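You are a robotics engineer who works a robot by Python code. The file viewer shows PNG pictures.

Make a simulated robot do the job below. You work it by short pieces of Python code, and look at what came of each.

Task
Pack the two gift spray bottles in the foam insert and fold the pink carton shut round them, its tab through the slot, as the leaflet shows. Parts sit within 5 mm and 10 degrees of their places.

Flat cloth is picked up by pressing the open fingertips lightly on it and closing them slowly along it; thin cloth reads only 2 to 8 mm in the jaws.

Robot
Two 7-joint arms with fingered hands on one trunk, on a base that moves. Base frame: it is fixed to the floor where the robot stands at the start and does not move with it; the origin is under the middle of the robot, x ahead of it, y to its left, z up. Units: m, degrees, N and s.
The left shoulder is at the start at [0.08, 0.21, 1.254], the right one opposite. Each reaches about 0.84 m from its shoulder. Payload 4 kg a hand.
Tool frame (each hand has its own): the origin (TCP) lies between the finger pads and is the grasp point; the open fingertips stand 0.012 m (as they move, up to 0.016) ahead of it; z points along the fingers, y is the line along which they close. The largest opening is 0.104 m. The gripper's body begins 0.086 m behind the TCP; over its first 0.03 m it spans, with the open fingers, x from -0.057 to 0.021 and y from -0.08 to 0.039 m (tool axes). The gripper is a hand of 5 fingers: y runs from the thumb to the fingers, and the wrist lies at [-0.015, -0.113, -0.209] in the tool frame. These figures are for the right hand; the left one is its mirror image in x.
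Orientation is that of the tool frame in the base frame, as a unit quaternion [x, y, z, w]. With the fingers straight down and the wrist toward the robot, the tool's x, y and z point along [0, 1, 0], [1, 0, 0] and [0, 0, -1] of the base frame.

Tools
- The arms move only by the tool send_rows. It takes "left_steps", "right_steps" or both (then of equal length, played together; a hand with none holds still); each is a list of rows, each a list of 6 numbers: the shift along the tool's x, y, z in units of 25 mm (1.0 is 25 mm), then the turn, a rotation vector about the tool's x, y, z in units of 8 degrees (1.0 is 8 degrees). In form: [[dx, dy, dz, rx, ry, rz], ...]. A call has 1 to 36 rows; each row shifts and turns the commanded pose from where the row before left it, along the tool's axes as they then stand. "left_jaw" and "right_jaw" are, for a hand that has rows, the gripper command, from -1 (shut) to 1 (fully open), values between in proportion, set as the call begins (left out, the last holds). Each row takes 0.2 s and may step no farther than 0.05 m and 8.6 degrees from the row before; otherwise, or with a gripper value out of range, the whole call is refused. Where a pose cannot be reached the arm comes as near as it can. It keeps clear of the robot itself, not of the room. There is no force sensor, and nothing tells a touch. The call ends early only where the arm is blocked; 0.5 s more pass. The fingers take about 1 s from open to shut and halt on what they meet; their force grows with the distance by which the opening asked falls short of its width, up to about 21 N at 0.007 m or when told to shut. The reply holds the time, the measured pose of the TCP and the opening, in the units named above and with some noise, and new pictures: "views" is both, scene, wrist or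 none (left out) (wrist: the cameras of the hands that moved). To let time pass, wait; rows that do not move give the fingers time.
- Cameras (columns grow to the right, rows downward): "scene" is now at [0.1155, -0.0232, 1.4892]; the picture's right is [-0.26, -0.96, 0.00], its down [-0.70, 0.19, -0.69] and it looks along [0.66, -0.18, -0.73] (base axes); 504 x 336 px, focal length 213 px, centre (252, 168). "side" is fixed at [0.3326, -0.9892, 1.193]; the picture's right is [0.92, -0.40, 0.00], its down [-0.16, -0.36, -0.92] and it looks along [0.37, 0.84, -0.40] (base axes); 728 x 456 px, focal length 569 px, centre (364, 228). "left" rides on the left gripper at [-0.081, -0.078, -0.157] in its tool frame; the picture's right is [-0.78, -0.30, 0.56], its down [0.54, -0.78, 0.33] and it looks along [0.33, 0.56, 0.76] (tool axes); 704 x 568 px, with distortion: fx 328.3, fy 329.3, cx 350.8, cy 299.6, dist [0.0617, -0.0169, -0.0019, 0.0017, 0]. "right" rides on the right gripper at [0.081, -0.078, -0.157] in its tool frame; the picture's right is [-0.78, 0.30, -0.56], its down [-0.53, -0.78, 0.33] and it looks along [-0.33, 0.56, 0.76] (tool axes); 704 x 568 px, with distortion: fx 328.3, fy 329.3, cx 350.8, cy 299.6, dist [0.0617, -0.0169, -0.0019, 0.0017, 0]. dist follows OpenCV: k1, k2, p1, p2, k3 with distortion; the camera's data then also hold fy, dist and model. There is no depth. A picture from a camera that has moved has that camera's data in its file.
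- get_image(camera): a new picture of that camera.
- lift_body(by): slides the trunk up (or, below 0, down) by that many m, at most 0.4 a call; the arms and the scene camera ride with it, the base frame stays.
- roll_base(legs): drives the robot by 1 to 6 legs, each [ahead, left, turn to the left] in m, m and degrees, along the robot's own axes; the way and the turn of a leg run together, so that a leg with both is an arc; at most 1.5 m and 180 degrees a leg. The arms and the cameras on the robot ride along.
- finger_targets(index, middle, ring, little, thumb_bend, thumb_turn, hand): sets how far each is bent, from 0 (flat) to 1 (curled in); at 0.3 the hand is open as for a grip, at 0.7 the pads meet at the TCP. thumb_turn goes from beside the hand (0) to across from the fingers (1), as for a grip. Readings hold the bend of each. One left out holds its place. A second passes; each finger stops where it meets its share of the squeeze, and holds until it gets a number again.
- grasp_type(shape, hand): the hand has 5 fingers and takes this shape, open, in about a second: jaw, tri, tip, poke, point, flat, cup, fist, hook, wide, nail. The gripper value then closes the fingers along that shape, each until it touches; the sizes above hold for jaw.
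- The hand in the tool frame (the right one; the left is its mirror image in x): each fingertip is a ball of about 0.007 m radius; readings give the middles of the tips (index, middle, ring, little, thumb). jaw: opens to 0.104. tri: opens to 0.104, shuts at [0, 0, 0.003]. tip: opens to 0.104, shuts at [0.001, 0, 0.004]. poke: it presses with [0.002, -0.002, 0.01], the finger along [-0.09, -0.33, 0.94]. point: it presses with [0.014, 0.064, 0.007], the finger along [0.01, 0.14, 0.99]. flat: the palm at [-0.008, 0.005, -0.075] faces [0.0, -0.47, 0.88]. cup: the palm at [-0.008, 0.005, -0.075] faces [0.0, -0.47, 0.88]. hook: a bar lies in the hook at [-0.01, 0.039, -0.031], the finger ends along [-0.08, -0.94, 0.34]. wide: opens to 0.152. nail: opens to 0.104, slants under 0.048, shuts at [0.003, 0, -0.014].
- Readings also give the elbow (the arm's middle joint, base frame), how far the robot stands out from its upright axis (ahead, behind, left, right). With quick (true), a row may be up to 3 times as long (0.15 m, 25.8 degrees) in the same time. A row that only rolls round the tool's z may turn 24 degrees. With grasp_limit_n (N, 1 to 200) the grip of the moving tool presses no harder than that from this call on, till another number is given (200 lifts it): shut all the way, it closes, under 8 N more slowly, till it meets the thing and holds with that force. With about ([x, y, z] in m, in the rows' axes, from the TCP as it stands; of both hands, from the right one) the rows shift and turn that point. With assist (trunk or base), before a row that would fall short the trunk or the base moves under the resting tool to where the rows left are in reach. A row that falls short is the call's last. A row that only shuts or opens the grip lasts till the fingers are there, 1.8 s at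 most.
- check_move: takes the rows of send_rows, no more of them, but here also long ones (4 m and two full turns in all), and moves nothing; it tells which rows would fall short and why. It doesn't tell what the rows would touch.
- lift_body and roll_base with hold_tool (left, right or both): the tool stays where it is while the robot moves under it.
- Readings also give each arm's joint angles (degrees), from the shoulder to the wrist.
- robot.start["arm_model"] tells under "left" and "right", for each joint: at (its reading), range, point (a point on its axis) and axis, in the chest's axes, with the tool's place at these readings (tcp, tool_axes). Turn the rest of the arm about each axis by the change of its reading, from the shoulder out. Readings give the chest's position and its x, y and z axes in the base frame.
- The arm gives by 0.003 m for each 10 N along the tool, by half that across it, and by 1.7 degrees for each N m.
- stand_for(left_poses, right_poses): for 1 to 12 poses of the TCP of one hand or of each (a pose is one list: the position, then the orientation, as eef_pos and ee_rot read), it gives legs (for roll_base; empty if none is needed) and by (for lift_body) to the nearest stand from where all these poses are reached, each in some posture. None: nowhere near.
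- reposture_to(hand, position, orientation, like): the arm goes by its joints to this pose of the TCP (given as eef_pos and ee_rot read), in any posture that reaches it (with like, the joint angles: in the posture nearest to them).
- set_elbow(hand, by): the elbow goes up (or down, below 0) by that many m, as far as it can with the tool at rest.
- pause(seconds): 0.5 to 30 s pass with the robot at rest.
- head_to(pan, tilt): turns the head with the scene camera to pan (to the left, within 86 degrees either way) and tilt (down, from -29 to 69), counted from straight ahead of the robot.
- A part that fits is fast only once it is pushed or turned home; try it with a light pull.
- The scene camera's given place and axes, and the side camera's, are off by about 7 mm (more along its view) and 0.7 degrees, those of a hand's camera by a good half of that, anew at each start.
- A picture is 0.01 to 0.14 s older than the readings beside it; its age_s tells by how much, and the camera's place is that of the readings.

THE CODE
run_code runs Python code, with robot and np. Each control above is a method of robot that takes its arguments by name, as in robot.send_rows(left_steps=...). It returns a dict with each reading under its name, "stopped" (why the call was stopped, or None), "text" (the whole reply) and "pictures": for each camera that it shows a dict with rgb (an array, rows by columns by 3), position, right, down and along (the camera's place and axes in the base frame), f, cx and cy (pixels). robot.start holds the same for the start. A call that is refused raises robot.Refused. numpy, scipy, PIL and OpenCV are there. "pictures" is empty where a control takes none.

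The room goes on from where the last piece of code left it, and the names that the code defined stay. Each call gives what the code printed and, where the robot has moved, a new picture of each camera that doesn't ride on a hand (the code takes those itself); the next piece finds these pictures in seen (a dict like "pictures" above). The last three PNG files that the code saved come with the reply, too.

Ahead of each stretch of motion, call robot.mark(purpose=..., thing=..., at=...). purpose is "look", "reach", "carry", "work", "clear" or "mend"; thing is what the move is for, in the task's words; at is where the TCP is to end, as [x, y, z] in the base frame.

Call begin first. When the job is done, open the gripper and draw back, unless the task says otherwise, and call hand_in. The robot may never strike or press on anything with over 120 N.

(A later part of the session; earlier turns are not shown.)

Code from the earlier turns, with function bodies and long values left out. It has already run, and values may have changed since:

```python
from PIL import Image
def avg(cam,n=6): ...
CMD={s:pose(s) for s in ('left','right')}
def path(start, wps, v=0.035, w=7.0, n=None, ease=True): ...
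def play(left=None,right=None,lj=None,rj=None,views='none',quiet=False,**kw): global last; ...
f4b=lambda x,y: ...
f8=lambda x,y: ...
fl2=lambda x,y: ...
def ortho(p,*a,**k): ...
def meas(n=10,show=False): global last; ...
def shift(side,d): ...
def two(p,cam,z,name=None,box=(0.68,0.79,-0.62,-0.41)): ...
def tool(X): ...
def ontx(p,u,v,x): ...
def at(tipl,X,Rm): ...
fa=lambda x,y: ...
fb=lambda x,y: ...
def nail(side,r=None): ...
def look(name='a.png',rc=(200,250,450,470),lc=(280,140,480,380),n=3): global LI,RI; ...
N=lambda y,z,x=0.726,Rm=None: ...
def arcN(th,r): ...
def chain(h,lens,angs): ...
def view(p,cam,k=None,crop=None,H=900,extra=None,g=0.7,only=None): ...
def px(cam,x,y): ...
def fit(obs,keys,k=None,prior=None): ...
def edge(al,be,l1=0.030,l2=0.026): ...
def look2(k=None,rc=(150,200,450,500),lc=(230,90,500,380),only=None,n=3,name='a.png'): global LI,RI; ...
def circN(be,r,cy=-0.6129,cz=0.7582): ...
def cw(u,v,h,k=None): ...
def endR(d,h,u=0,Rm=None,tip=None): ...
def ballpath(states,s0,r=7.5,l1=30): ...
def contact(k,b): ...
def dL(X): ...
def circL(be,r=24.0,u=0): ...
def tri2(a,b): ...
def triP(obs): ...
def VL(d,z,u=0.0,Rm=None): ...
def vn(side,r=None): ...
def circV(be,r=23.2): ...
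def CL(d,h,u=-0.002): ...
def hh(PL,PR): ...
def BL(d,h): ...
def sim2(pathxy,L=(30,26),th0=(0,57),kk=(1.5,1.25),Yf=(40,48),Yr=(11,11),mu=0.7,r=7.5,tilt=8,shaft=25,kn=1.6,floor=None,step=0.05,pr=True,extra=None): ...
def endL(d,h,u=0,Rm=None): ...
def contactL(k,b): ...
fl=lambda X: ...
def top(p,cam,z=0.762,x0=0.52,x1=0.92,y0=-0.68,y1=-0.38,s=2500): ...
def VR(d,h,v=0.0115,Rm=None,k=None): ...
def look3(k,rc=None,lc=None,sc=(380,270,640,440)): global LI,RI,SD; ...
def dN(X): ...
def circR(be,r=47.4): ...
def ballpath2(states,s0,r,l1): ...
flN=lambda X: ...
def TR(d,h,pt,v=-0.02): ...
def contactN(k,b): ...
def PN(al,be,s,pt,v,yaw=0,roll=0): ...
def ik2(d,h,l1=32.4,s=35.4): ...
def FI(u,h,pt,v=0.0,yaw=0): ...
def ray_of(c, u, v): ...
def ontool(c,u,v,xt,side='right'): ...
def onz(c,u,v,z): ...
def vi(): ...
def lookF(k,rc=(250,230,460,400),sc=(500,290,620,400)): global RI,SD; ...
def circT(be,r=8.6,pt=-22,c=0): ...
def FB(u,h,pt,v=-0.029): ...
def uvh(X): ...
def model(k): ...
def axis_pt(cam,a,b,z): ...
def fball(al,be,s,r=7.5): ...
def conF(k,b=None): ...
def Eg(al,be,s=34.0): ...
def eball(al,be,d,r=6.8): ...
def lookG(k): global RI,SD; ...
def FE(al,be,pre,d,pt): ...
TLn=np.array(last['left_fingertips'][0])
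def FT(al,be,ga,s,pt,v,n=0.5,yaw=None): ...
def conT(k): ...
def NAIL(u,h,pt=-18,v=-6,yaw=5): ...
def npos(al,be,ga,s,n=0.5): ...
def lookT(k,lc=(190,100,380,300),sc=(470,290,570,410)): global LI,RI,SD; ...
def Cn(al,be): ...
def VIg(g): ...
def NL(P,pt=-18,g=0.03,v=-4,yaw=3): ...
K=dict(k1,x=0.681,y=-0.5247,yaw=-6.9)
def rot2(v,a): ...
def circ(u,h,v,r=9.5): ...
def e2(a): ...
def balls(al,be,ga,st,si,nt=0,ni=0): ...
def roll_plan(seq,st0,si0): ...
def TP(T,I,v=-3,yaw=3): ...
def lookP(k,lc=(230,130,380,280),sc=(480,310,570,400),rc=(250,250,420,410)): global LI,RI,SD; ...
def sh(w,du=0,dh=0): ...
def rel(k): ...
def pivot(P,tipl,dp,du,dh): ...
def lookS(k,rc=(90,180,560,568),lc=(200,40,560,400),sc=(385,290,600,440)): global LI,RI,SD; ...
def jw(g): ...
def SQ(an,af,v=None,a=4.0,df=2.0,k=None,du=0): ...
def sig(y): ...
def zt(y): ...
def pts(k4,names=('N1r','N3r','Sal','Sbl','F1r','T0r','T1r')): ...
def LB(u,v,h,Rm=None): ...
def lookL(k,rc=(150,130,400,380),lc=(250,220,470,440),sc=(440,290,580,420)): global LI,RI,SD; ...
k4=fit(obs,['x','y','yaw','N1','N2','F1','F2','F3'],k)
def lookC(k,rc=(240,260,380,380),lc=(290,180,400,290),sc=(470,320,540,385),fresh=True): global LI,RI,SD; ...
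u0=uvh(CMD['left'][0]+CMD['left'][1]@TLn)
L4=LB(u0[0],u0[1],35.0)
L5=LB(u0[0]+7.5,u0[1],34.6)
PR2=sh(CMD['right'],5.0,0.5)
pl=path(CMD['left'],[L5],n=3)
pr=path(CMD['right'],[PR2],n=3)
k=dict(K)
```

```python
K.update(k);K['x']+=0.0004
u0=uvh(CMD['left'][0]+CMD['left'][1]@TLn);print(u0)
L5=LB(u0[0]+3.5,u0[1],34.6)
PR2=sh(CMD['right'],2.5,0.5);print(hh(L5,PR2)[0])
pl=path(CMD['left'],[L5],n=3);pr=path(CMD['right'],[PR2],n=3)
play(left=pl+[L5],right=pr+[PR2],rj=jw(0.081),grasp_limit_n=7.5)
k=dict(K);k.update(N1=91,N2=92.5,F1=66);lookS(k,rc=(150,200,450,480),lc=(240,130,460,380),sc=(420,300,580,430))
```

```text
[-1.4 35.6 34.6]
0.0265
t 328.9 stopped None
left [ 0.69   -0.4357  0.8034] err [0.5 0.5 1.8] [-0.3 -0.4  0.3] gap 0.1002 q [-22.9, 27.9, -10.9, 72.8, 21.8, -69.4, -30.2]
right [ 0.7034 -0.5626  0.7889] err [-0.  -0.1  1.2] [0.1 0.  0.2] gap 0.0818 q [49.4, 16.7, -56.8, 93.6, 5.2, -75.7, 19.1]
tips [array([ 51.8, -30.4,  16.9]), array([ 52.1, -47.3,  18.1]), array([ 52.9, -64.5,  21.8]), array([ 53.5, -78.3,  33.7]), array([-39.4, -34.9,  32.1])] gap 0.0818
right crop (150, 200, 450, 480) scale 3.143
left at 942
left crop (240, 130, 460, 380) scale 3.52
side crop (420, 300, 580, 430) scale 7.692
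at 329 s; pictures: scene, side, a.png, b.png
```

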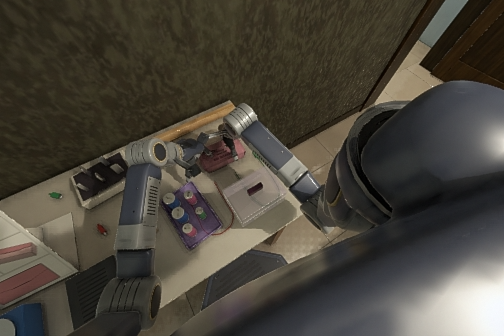

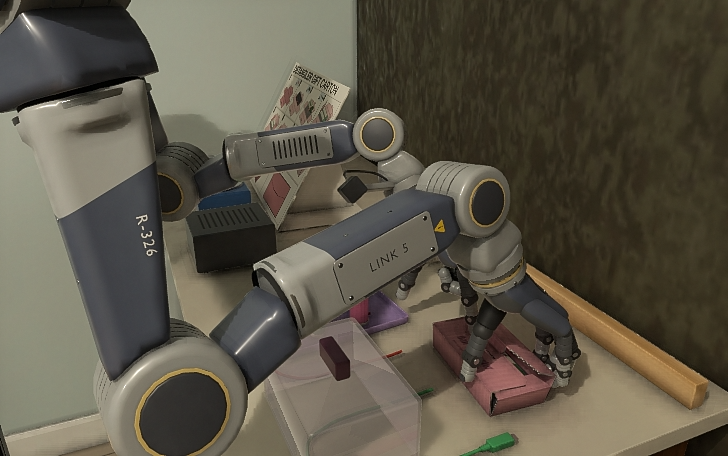

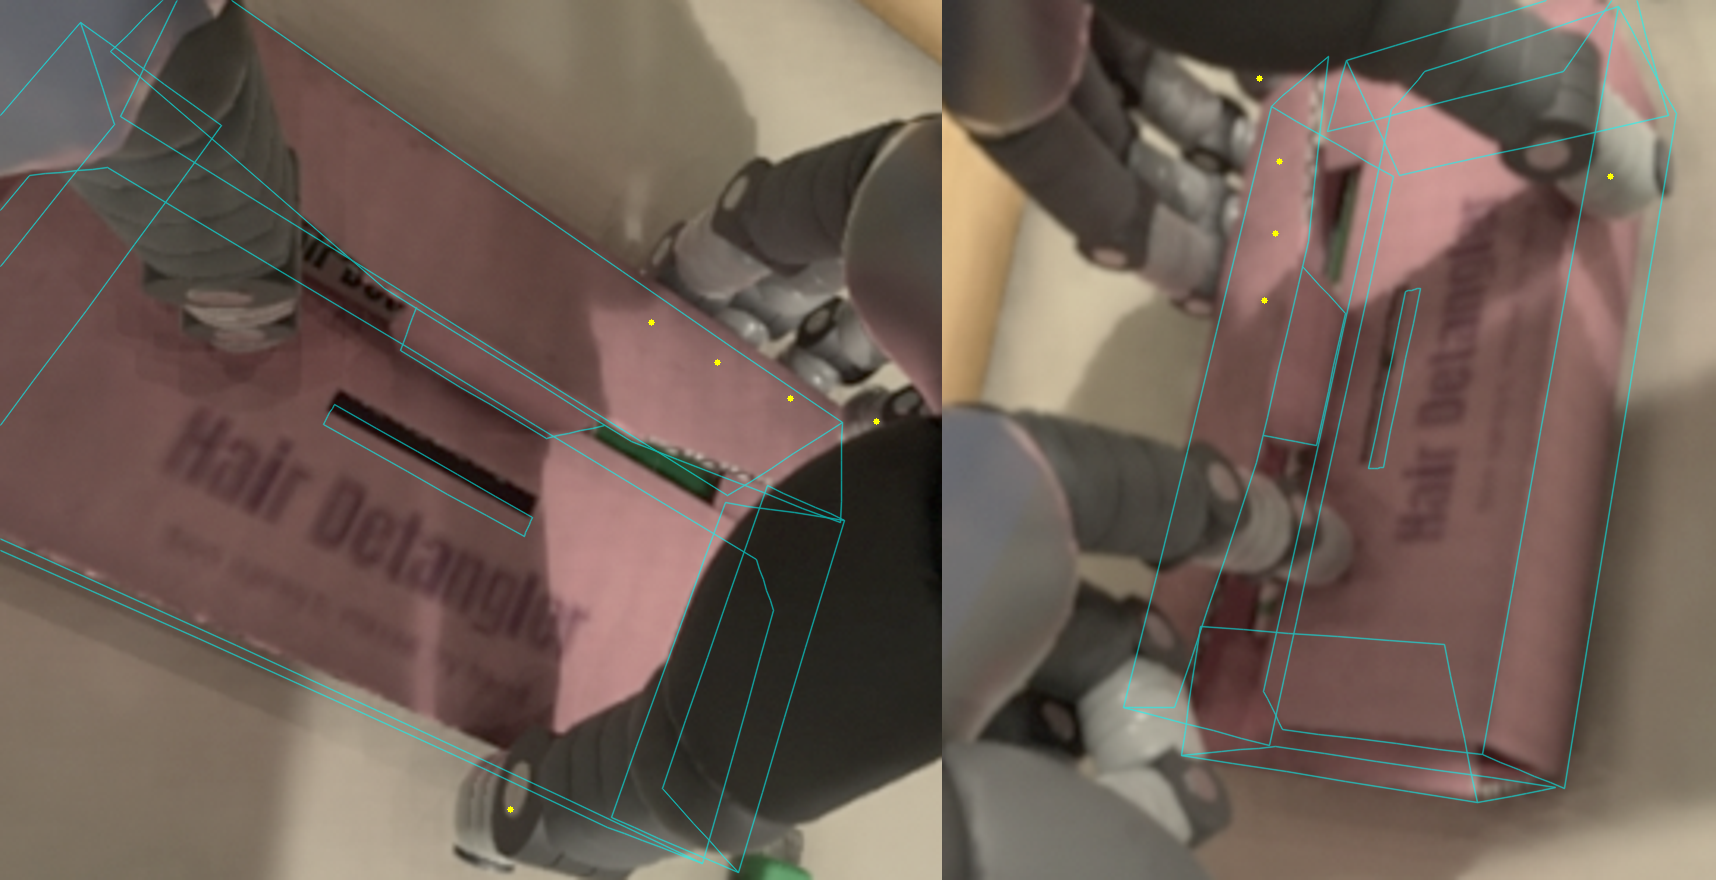

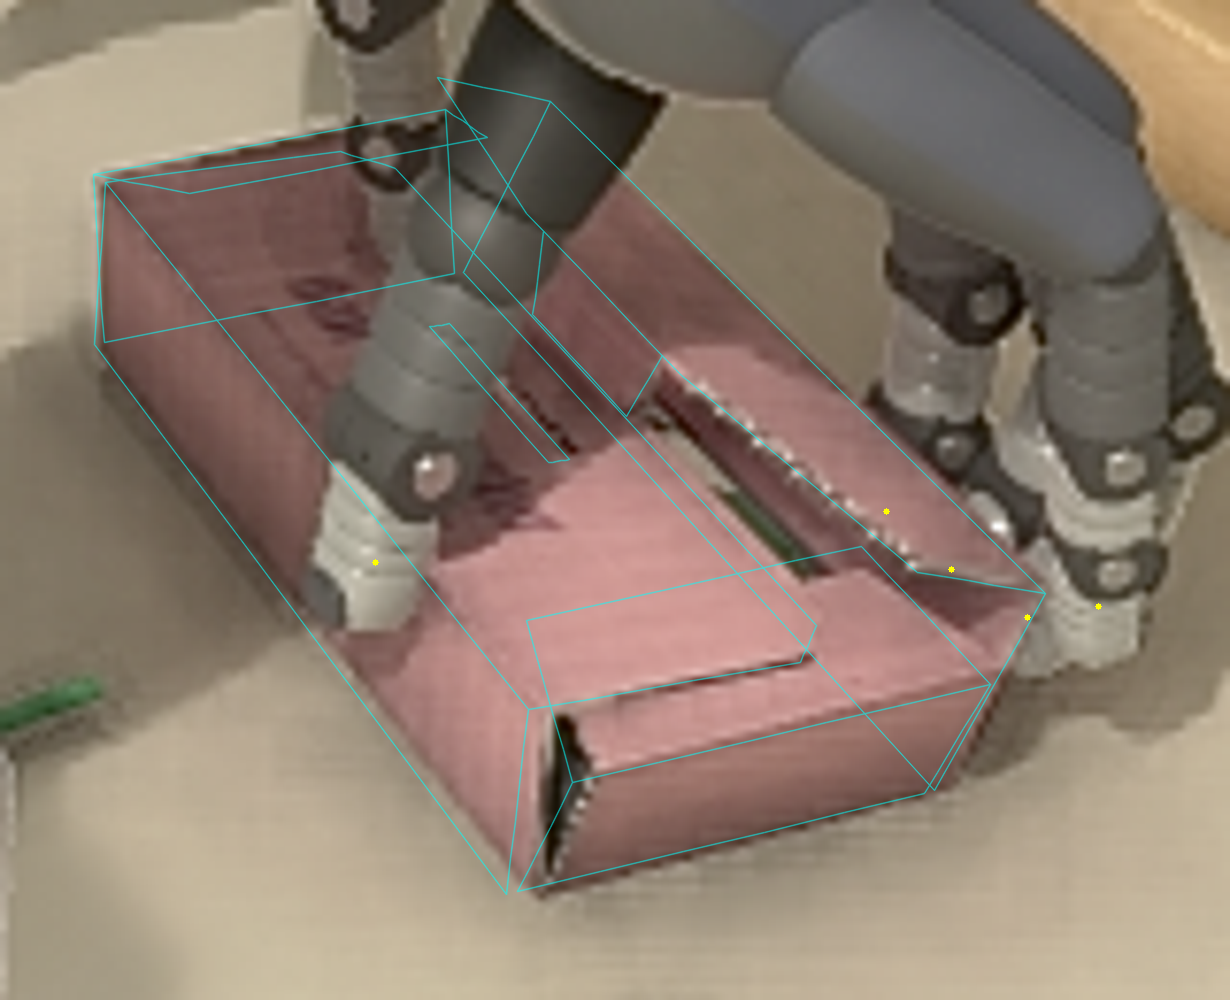

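```python
LO=942
obs=[('R0n',px('side',540,893)),('N1r',px('side',551,709)),('N2r',px('side',812,655)),('N1l',px('side',97,177)),('F1r',px('side',1043,593)),('F2r',px('side',912,569)),('T0r',px('side',664,360)),
('T0l',px('right',408,305)),('F1r',px('right',843,420)),('Sbl',px('right',339,391)),('Sbr',px('right',539,501)),('Sal',px('right',328,408)),
('N1l',px('left',1483-LO,742)),('T0l',px('left',1258-LO,443)),('F1r',px('left',1268-LO,100)),('Sbr',px('left',1396-LO,290)),('Sbl',px('left',1361-LO,464))]
k4=fit(obs,['x','y','yaw','N1','N2','F1','F2'],k);pts(k4)
lookC(k4,rc=(235,255,375,375),lc=(290,180,400,290),sc=(475,320,555,392))
```

```text
{'x': 0.6986, 'y': -0.526, 'yaw': -5.7395, 'N1': 91.4084, 'N2': 90.9839, 'F1': 69.5516, 'F2': 89.2121} res px [-0.6 -0.6 -0.4 -0.4  0.8 -0.4  1.9  0.6  0.4 -1.1  0.9 -0.4 -0.5 -1.1  1.4  1.4 -0.1 -1.   0.3  0.8 -0.1  0.9  0.3  1.7 -1.7  2.7  1.6 -2.  -0.7  2.  -0.6  0.3 -0.8  1.1]
{'N1r': (-34.5, 32.4), 'N3r': (16.5, 30.3), 'Sal': (-1.5, 31.0), 'Sbl': (2.1, 30.9), 'F1r': (47.5, 32.8), 'T0r': (14.7, 45.5), 'T1r': (12.1, 32.6)}
right crop (235, 255, 375, 375) scale 7.083
left at 991
left crop (290, 180, 400, 290) scale 7.727
side crop (475, 320, 555, 392) scale 12.5
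at 329 s; pictures: a.png, b.png
```

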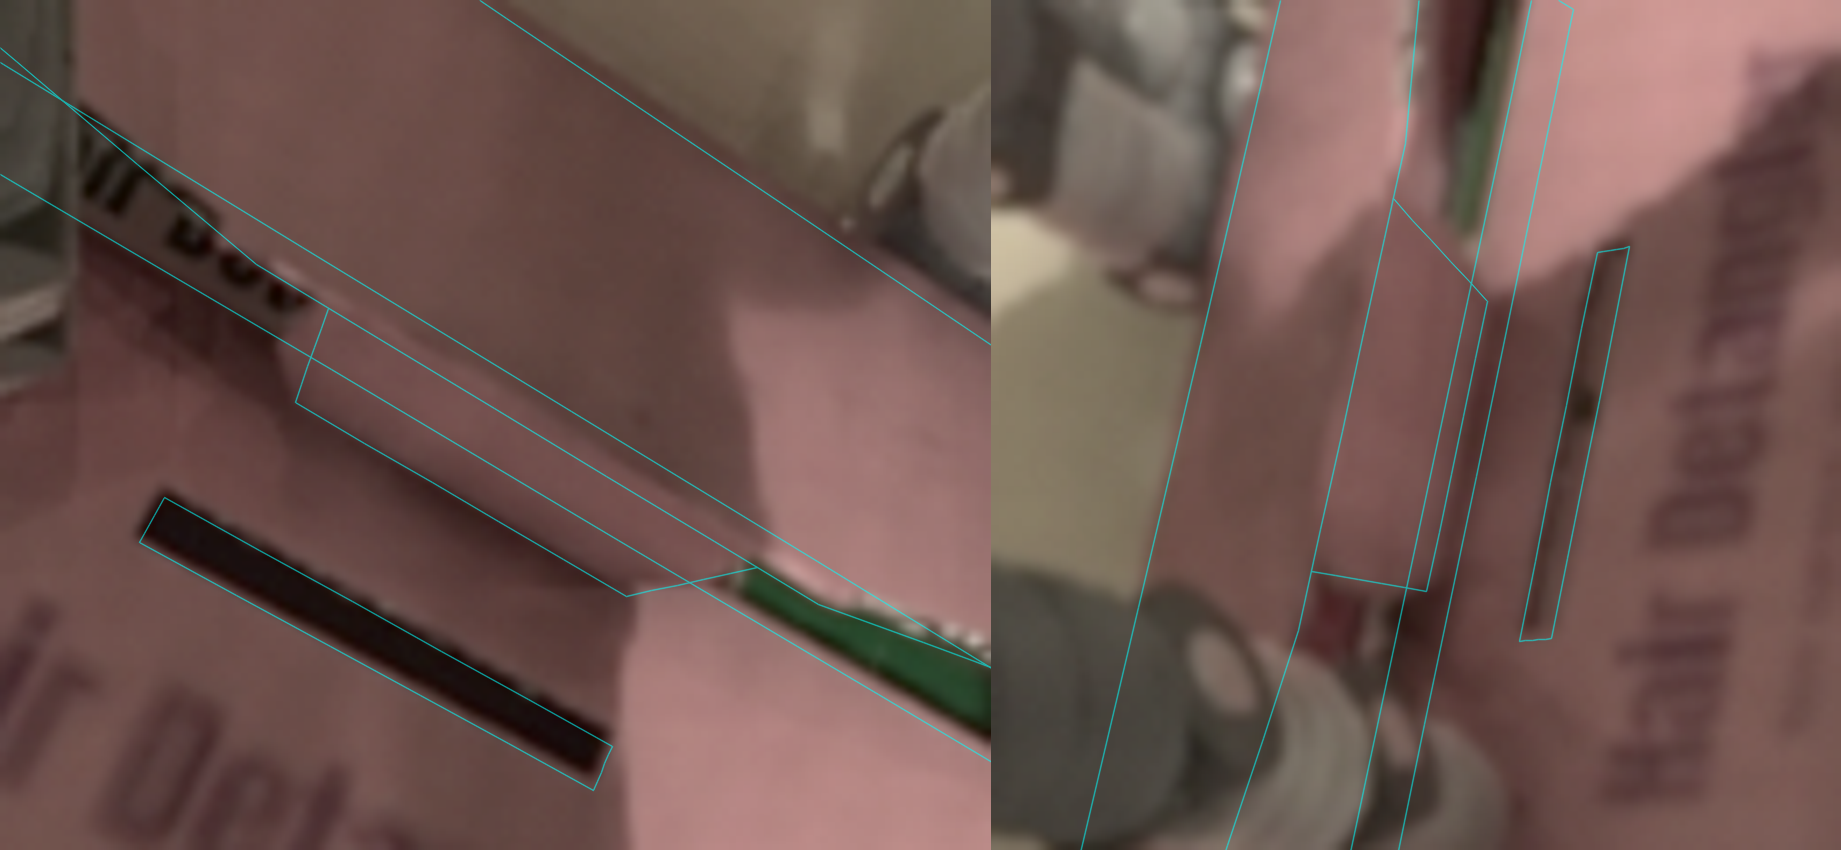

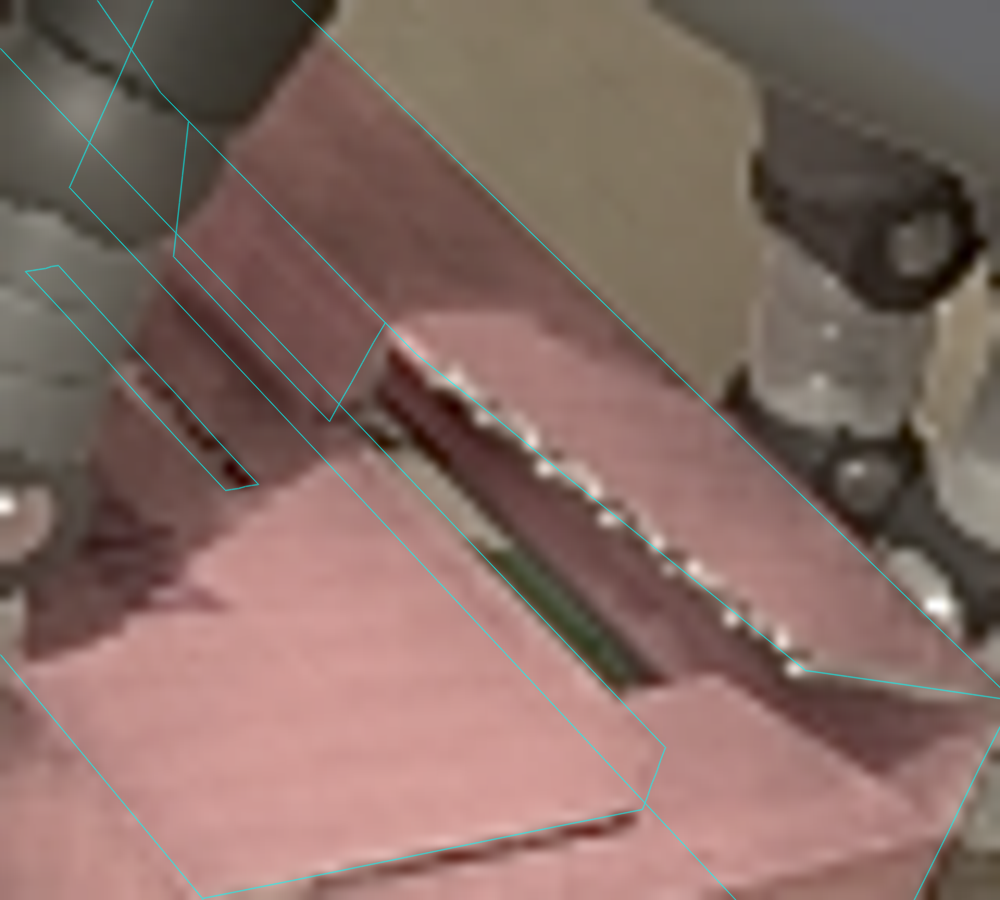

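```python
K.update(k4)
u0=uvh(CMD['left'][0]+CMD['left'][1]@TLn);print(u0)
La=LB(u0[0]-3,u0[1],39.5);L5=LB(-10,u0[1],37.5)
PR2=pivot(CMD['right'],[0,-0.046,0.004],3.5,-3.6,0.5);print(hh(L5,PR2)[0])
robot.mark(purpose='work',thing='far wall, lid and tab of the pink carton',at=[float(x) for x in PR2[0]])
pl=path(CMD['left'],[La,L5],n=4);pr=path(CMD['right'],[PR2],n=4)
play(left=pl,right=pr,rj=jw(0.073),grasp_limit_n=7.5)
k=dict(K);k.update(N1=92,N2=90,F1=81,F2=82);pts(k);lookS(k,rc=(150,200,450,480),lc=(240,130,460,380),sc=(420,300,580,430))
```

```text
[ 0.8 35.5 34.6]
0.0259
t 330.5 stopped None
left [ 0.6809 -0.4353  0.8058] err [ 2.2 -0.2  1.3] [-0.1 -0.5  0.3] gap 0.1009 q [-23.1, 26.3, -11.2, 75.7, 21.2, -70.5, -29.1]
right [ 0.7003 -0.5617  0.7893] err [ 0.4  0.5 -1.7] [-0.1  0.1  0.3] gap 0.0706 q [52.1, 12.2, -57.4, 96.5, 1.4, -72.3, 16.9]
{'N1r': (-34.2, 32.4), 'N3r': (16.8, 30.6), 'Sal': (-1.2, 31.2), 'Sbl': (2.4, 31.1), 'F1r': (40.8, 34.6), 'T0r': (7.1, 44.9), 'T1r': (5.5, 31.8)}
tips [array([ 44.2, -31. ,  21.2]), array([ 46. , -47.2,  20.9]), array([ 45.8, -64.3,  25.1]), array([ 42.3, -79.2,  37.1]), array([-41.4, -34.4,  29.8])] gap 0.0706
right crop (150, 200, 450, 480) scale 3.143
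left at 942
left crop (240, 130, 460, 380) scale 3.52
side crop (420, 300, 580, 430) scale 7.692
at 331 s; pictures: scene, side, a.png, b.png
```

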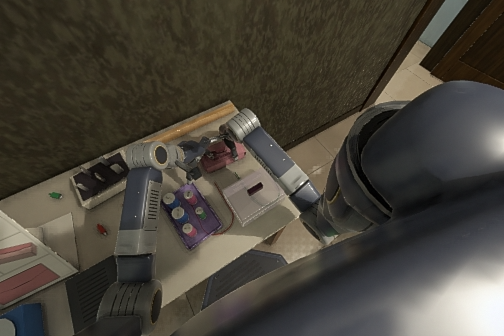

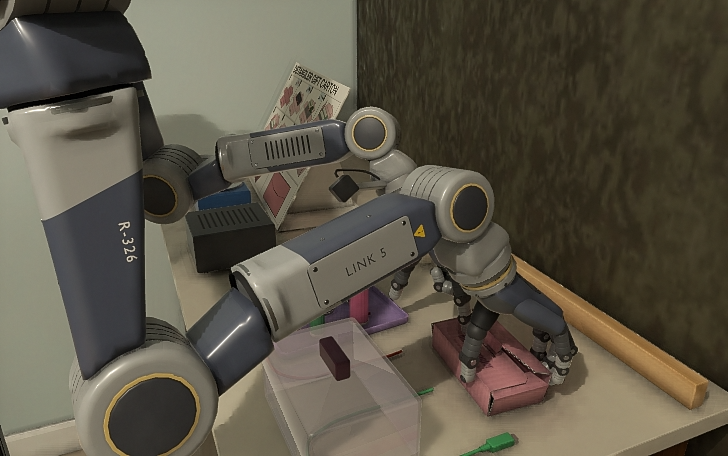

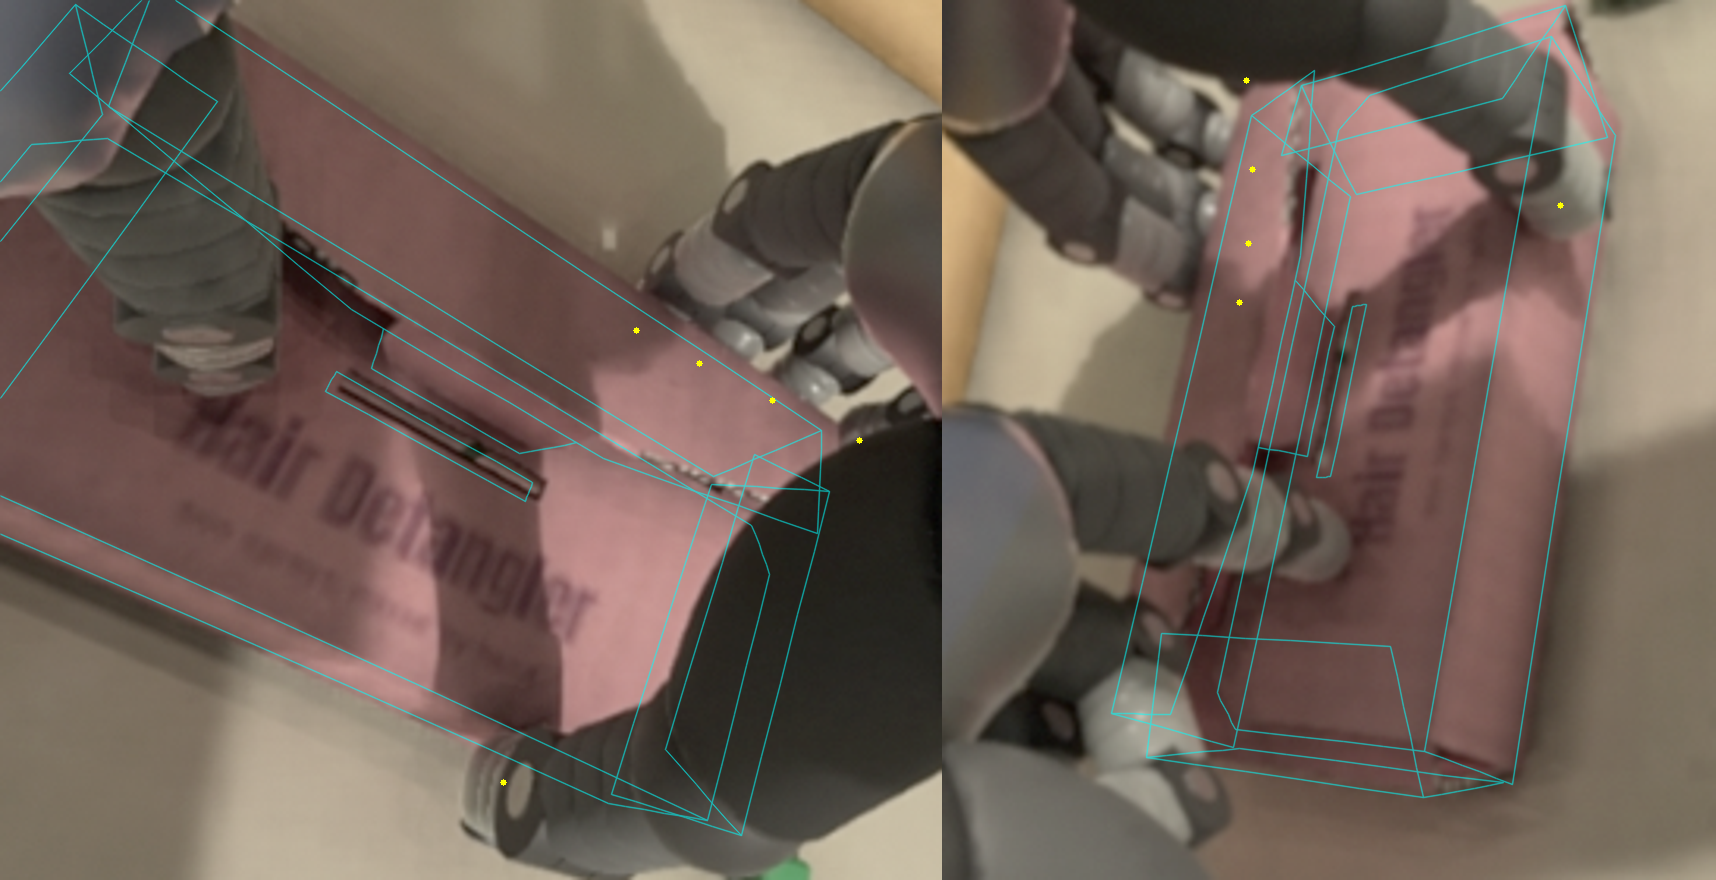

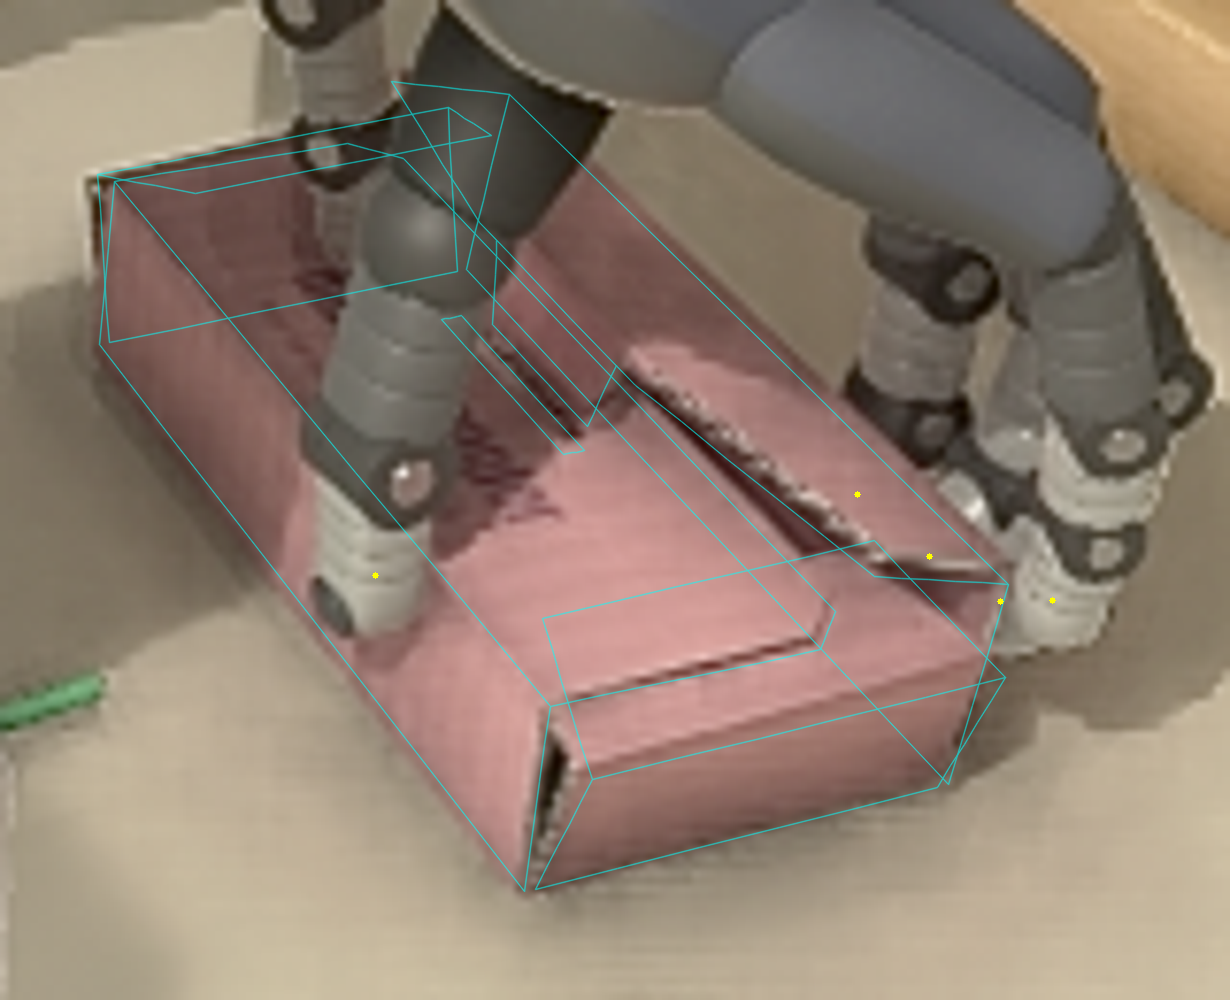

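```python
PR2=pivot(CMD['right'],[0,-0.043,0.005],2.5,-2.5,1.2);print(hh(CMD['left'],PR2)[0])
play(right=path(CMD['right'],[PR2],n=3)+[PR2],rj=jw(0.067),grasp_limit_n=7.5)
k=dict(K);k.update(x=0.6983,N1=94,N2=87.5,F1=86,F2=80);pts(k);lookC(k,rc=(215,245,385,385),lc=(280,170,410,300),sc=(465,315,565,405))
```

```text
0.028
t 332.3 stopped None
right [ 0.6963 -0.5622  0.7937] err [-1.1 -0.3 -0.4] [0.2 0.1 0.3] gap 0.0669 q [54.2, 8.6, -57.2, 98.8, -0.7, -69.9, 14.5]
{'N1r': (-33.0, 32.3), 'N3r': (17.9, 31.0), 'Sal': (-0.1, 31.5), 'Sbl': (3.5, 31.4), 'F1r': (37.7, 34.9), 'T0r': (3.6, 43.4), 'T1r': (2.7, 30.3)}
right crop (215, 245, 385, 385) scale 6.071
left at 1032
left crop (280, 170, 410, 300) scale 6.538
side crop (465, 315, 565, 405) scale 10.0
at 333 s; pictures: scene, side, a.png, b.png
```

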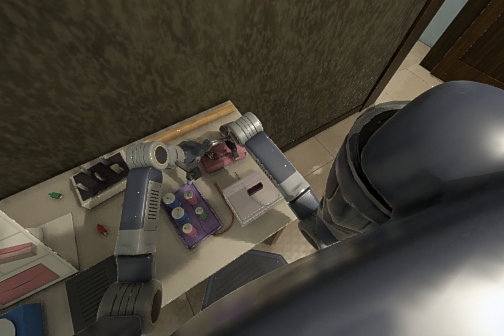

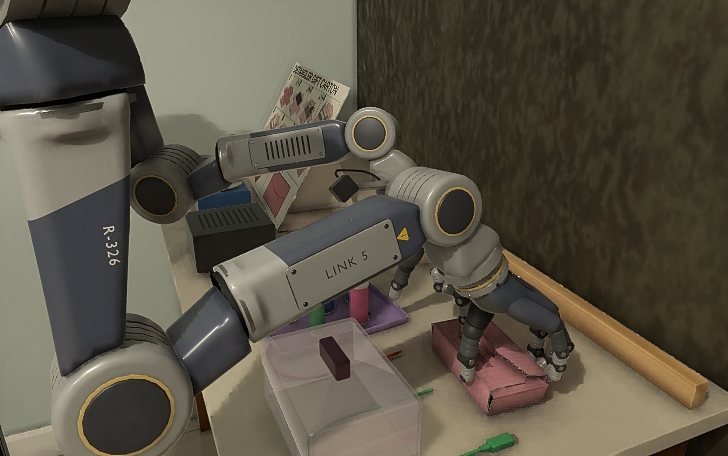

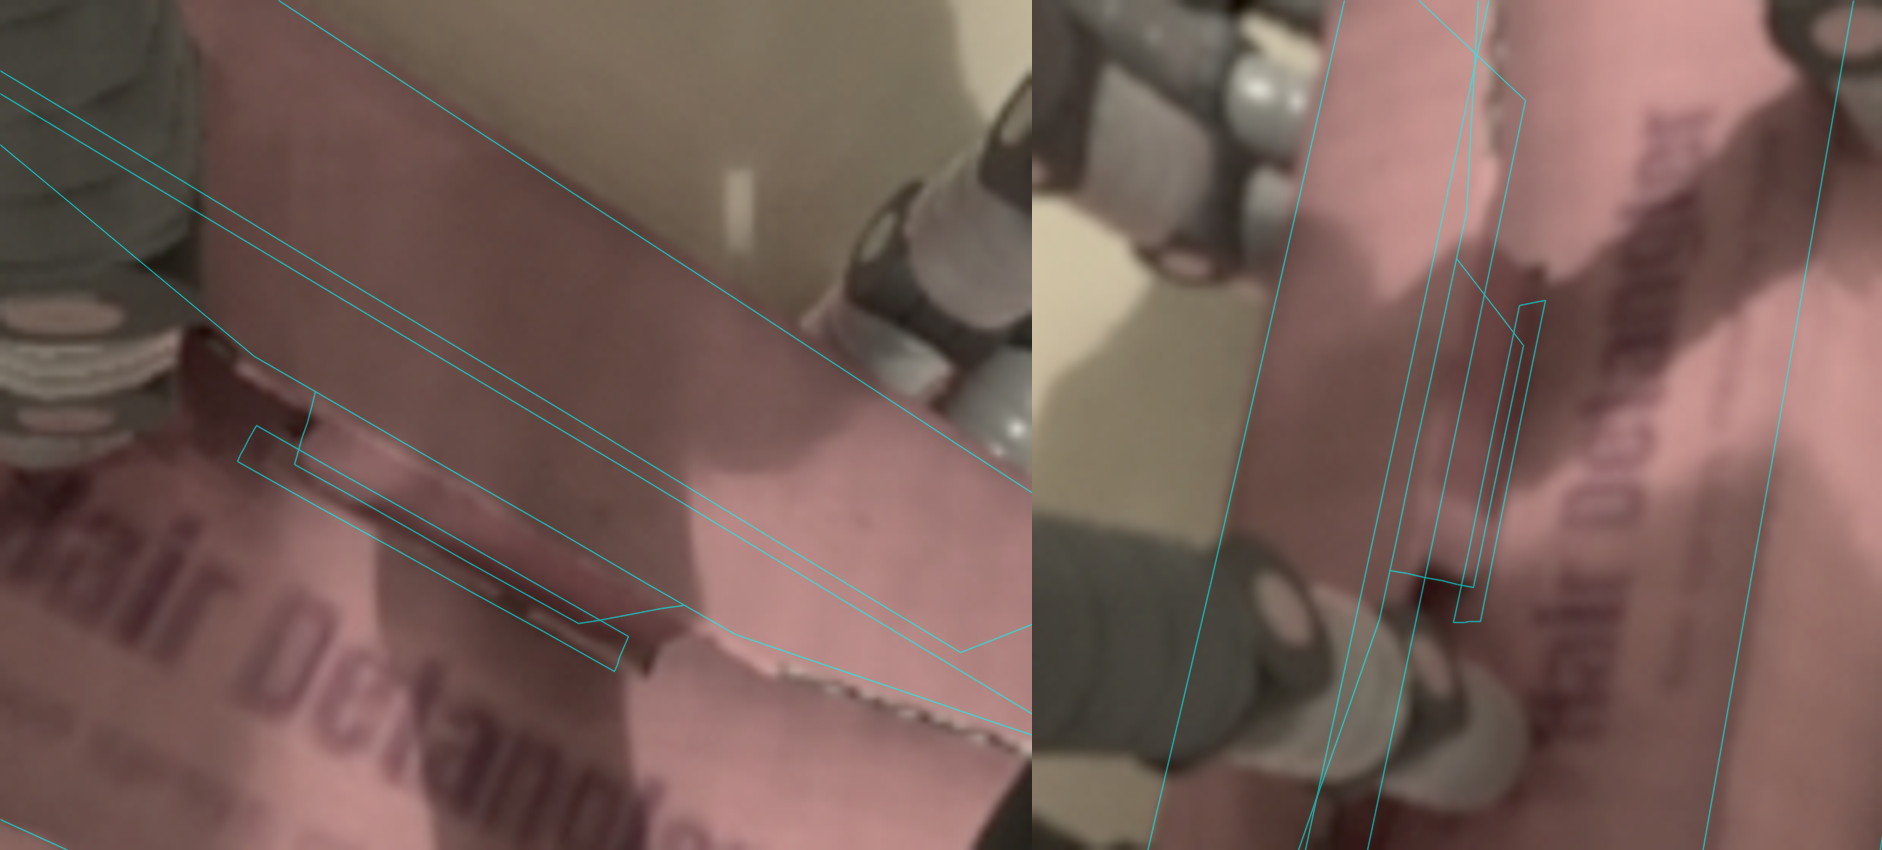

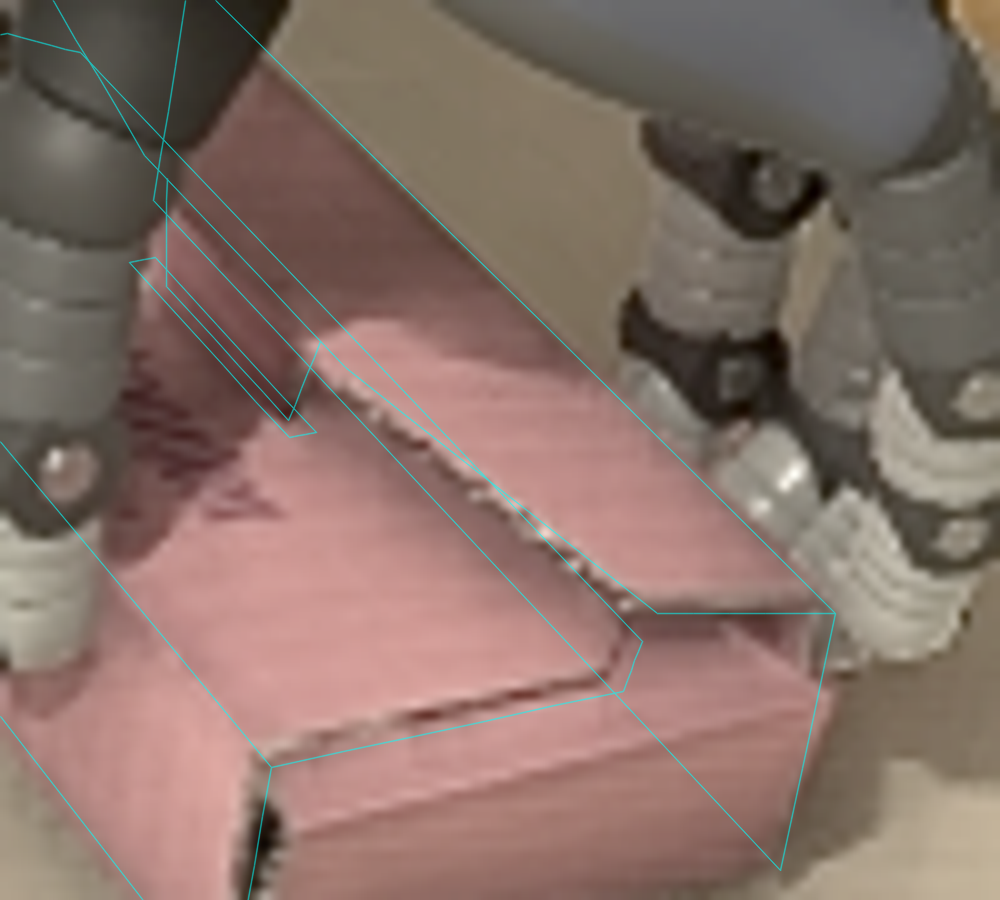

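```python
def enh(p,crop,H=850,g=0.8):
    a=p['rgb'][crop[1]:crop[3],crop[0]:crop[2]].astype(float);lo,hi=np.percentile(a,0.5),np.percentile(a,99.5);a=np.clip((a-lo)/(hi-lo),0,1)**g*255
    s=H/a.shape[0];return np.array(Image.fromarray(a.astype(np.uint8)).resize((int(a.shape[1]*s),H),Image.BICUBIC))
RI=avg('right',8);LI=avg('left',8);SD=avg('side',12)
Image.fromarray(np.hstack([enh(RI,(240,290,345,375)),enh(LI,(325,195,385,280))])).save('a.png')
Image.fromarray(enh(SD,(425,312,555,420),950)).save('b.png')
```

```text
at 333 s; pictures: a.png, b.png
```

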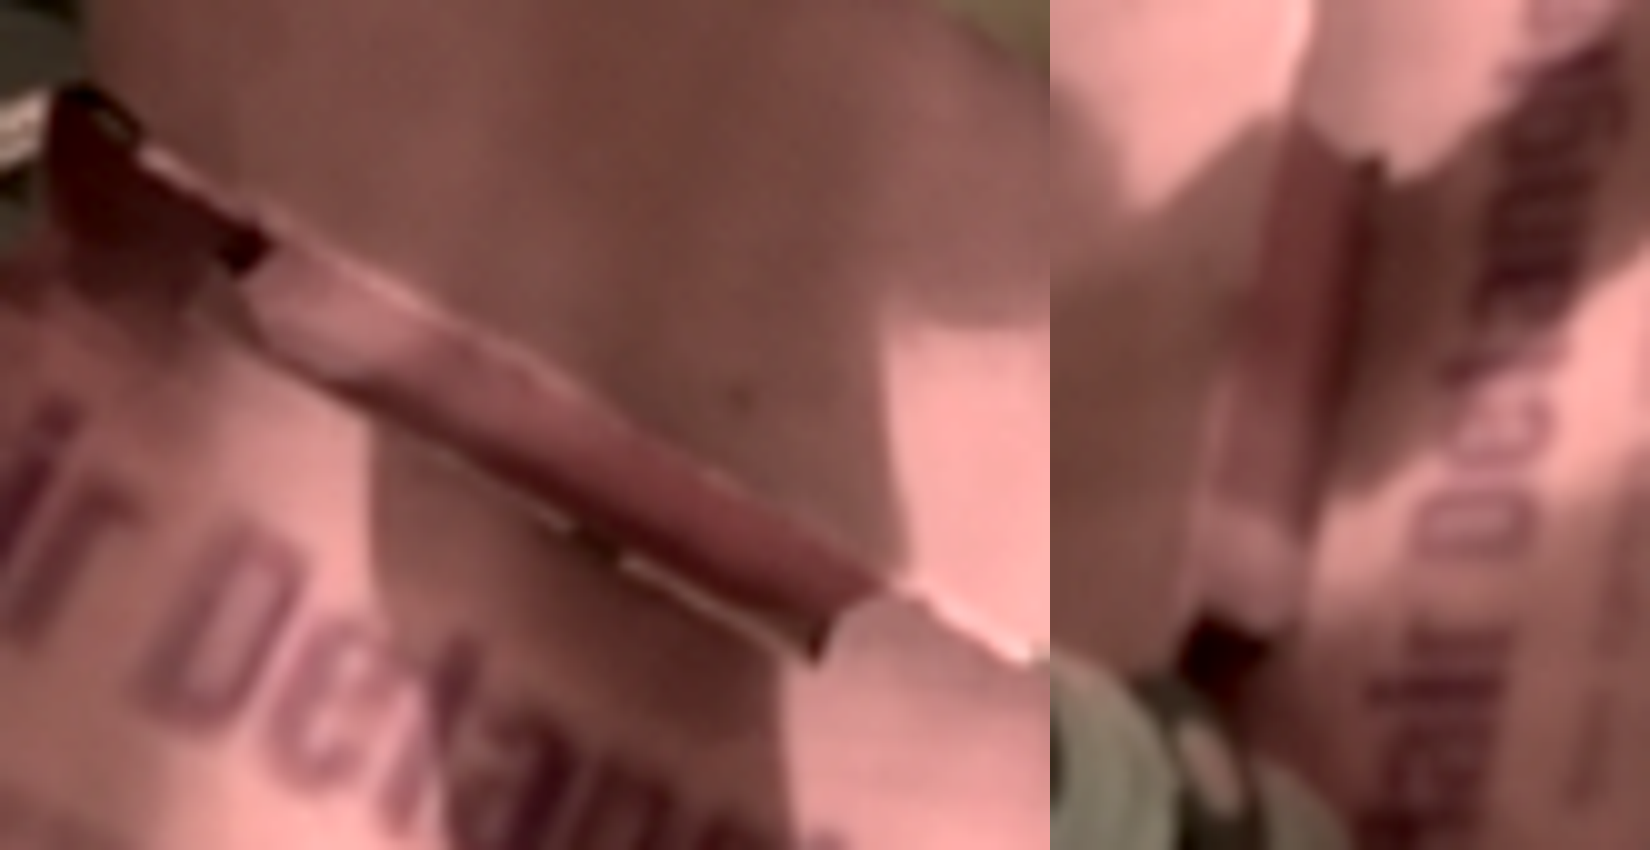

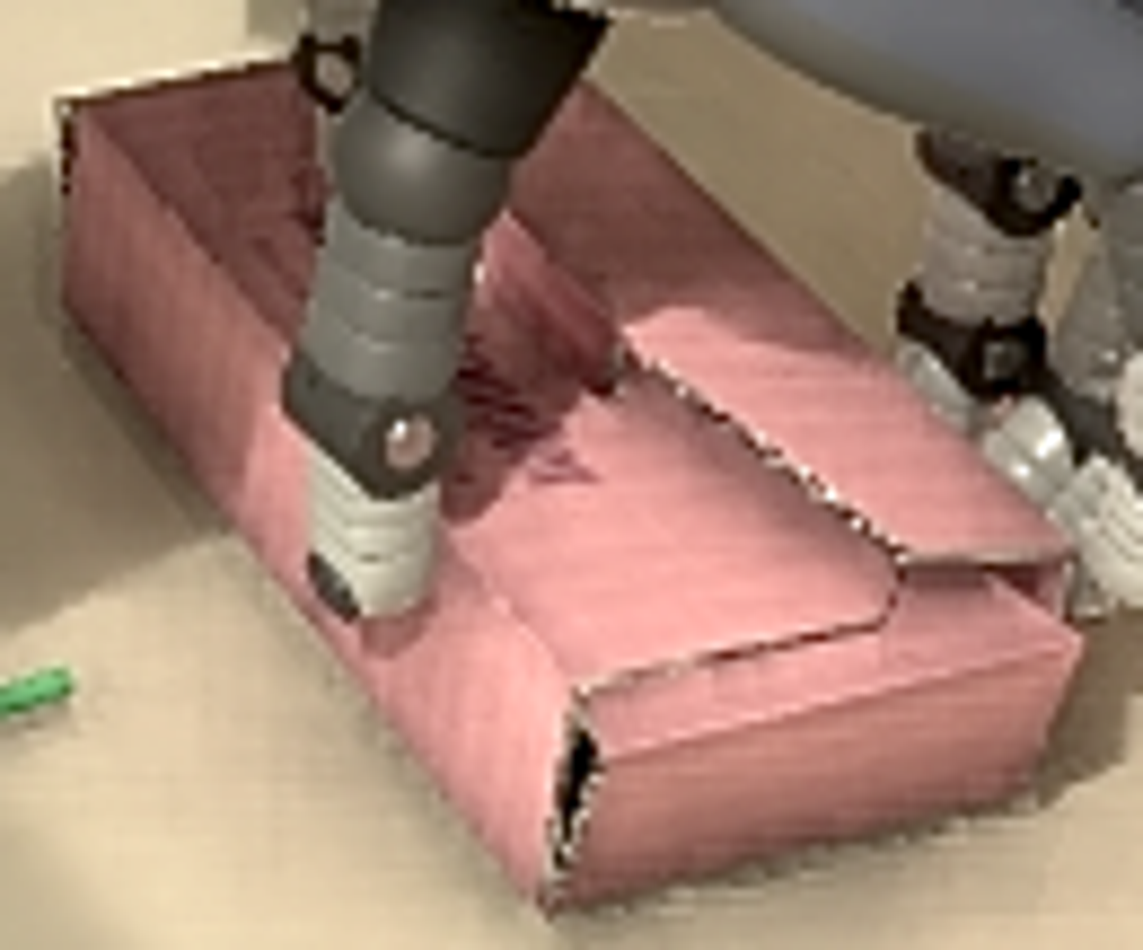

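```python
K.update(k);K['x']=0.697;K['y']=-0.5268
L1=LB(-11,35,50);L2=LB(2,31,58);L3=LB(11,28,52);L4=LB(10,28,39.5)
pl=path(CMD['left'],[L1,L2,L3],v=0.009)+path(L3,[L4],n=4);hs=[hh(q,CMD['right'])[0] for q in pl];print(min(hs));assert min(hs)>0.012
robot.mark(purpose='work',thing='tab of the pink carton through the slot',at=[float(x) for x in L4[0]])
play(left=pl+[L4])
k=dict(K);k.update(N1=93,N2=87.5,F1=89,F2=92);lookS(k,rc=(100,150,480,520),lc=(240,110,500,400),sc=(420,300,580,430))
```

```text
0.0188
t 335.4 stopped None
left [ 0.6948 -0.4471  0.809 ] err [-1.4 -1.8  2.5] [-0.4 -0.4  0.2] gap 0.1005 q [-23.8, 30.1, -11.1, 70.7, 22.0, -69.1, -29.4]
tips [array([ 40.5, -30.2,  27.7]), array([ 40. , -47.2,  28.3]), array([ 40. , -64.2,  32.1]), array([ 36.6, -78.1,  44.4]), array([-42.8, -34.1,  32.3])] gap 0.0696
right crop (100, 150, 480, 520) scale 2.378
left at 903
left crop (240, 110, 500, 400) scale 3.034
side crop (420, 300, 580, 430) scale 7.692
at 335 s; pictures: scene, side, a.png, b.png
```

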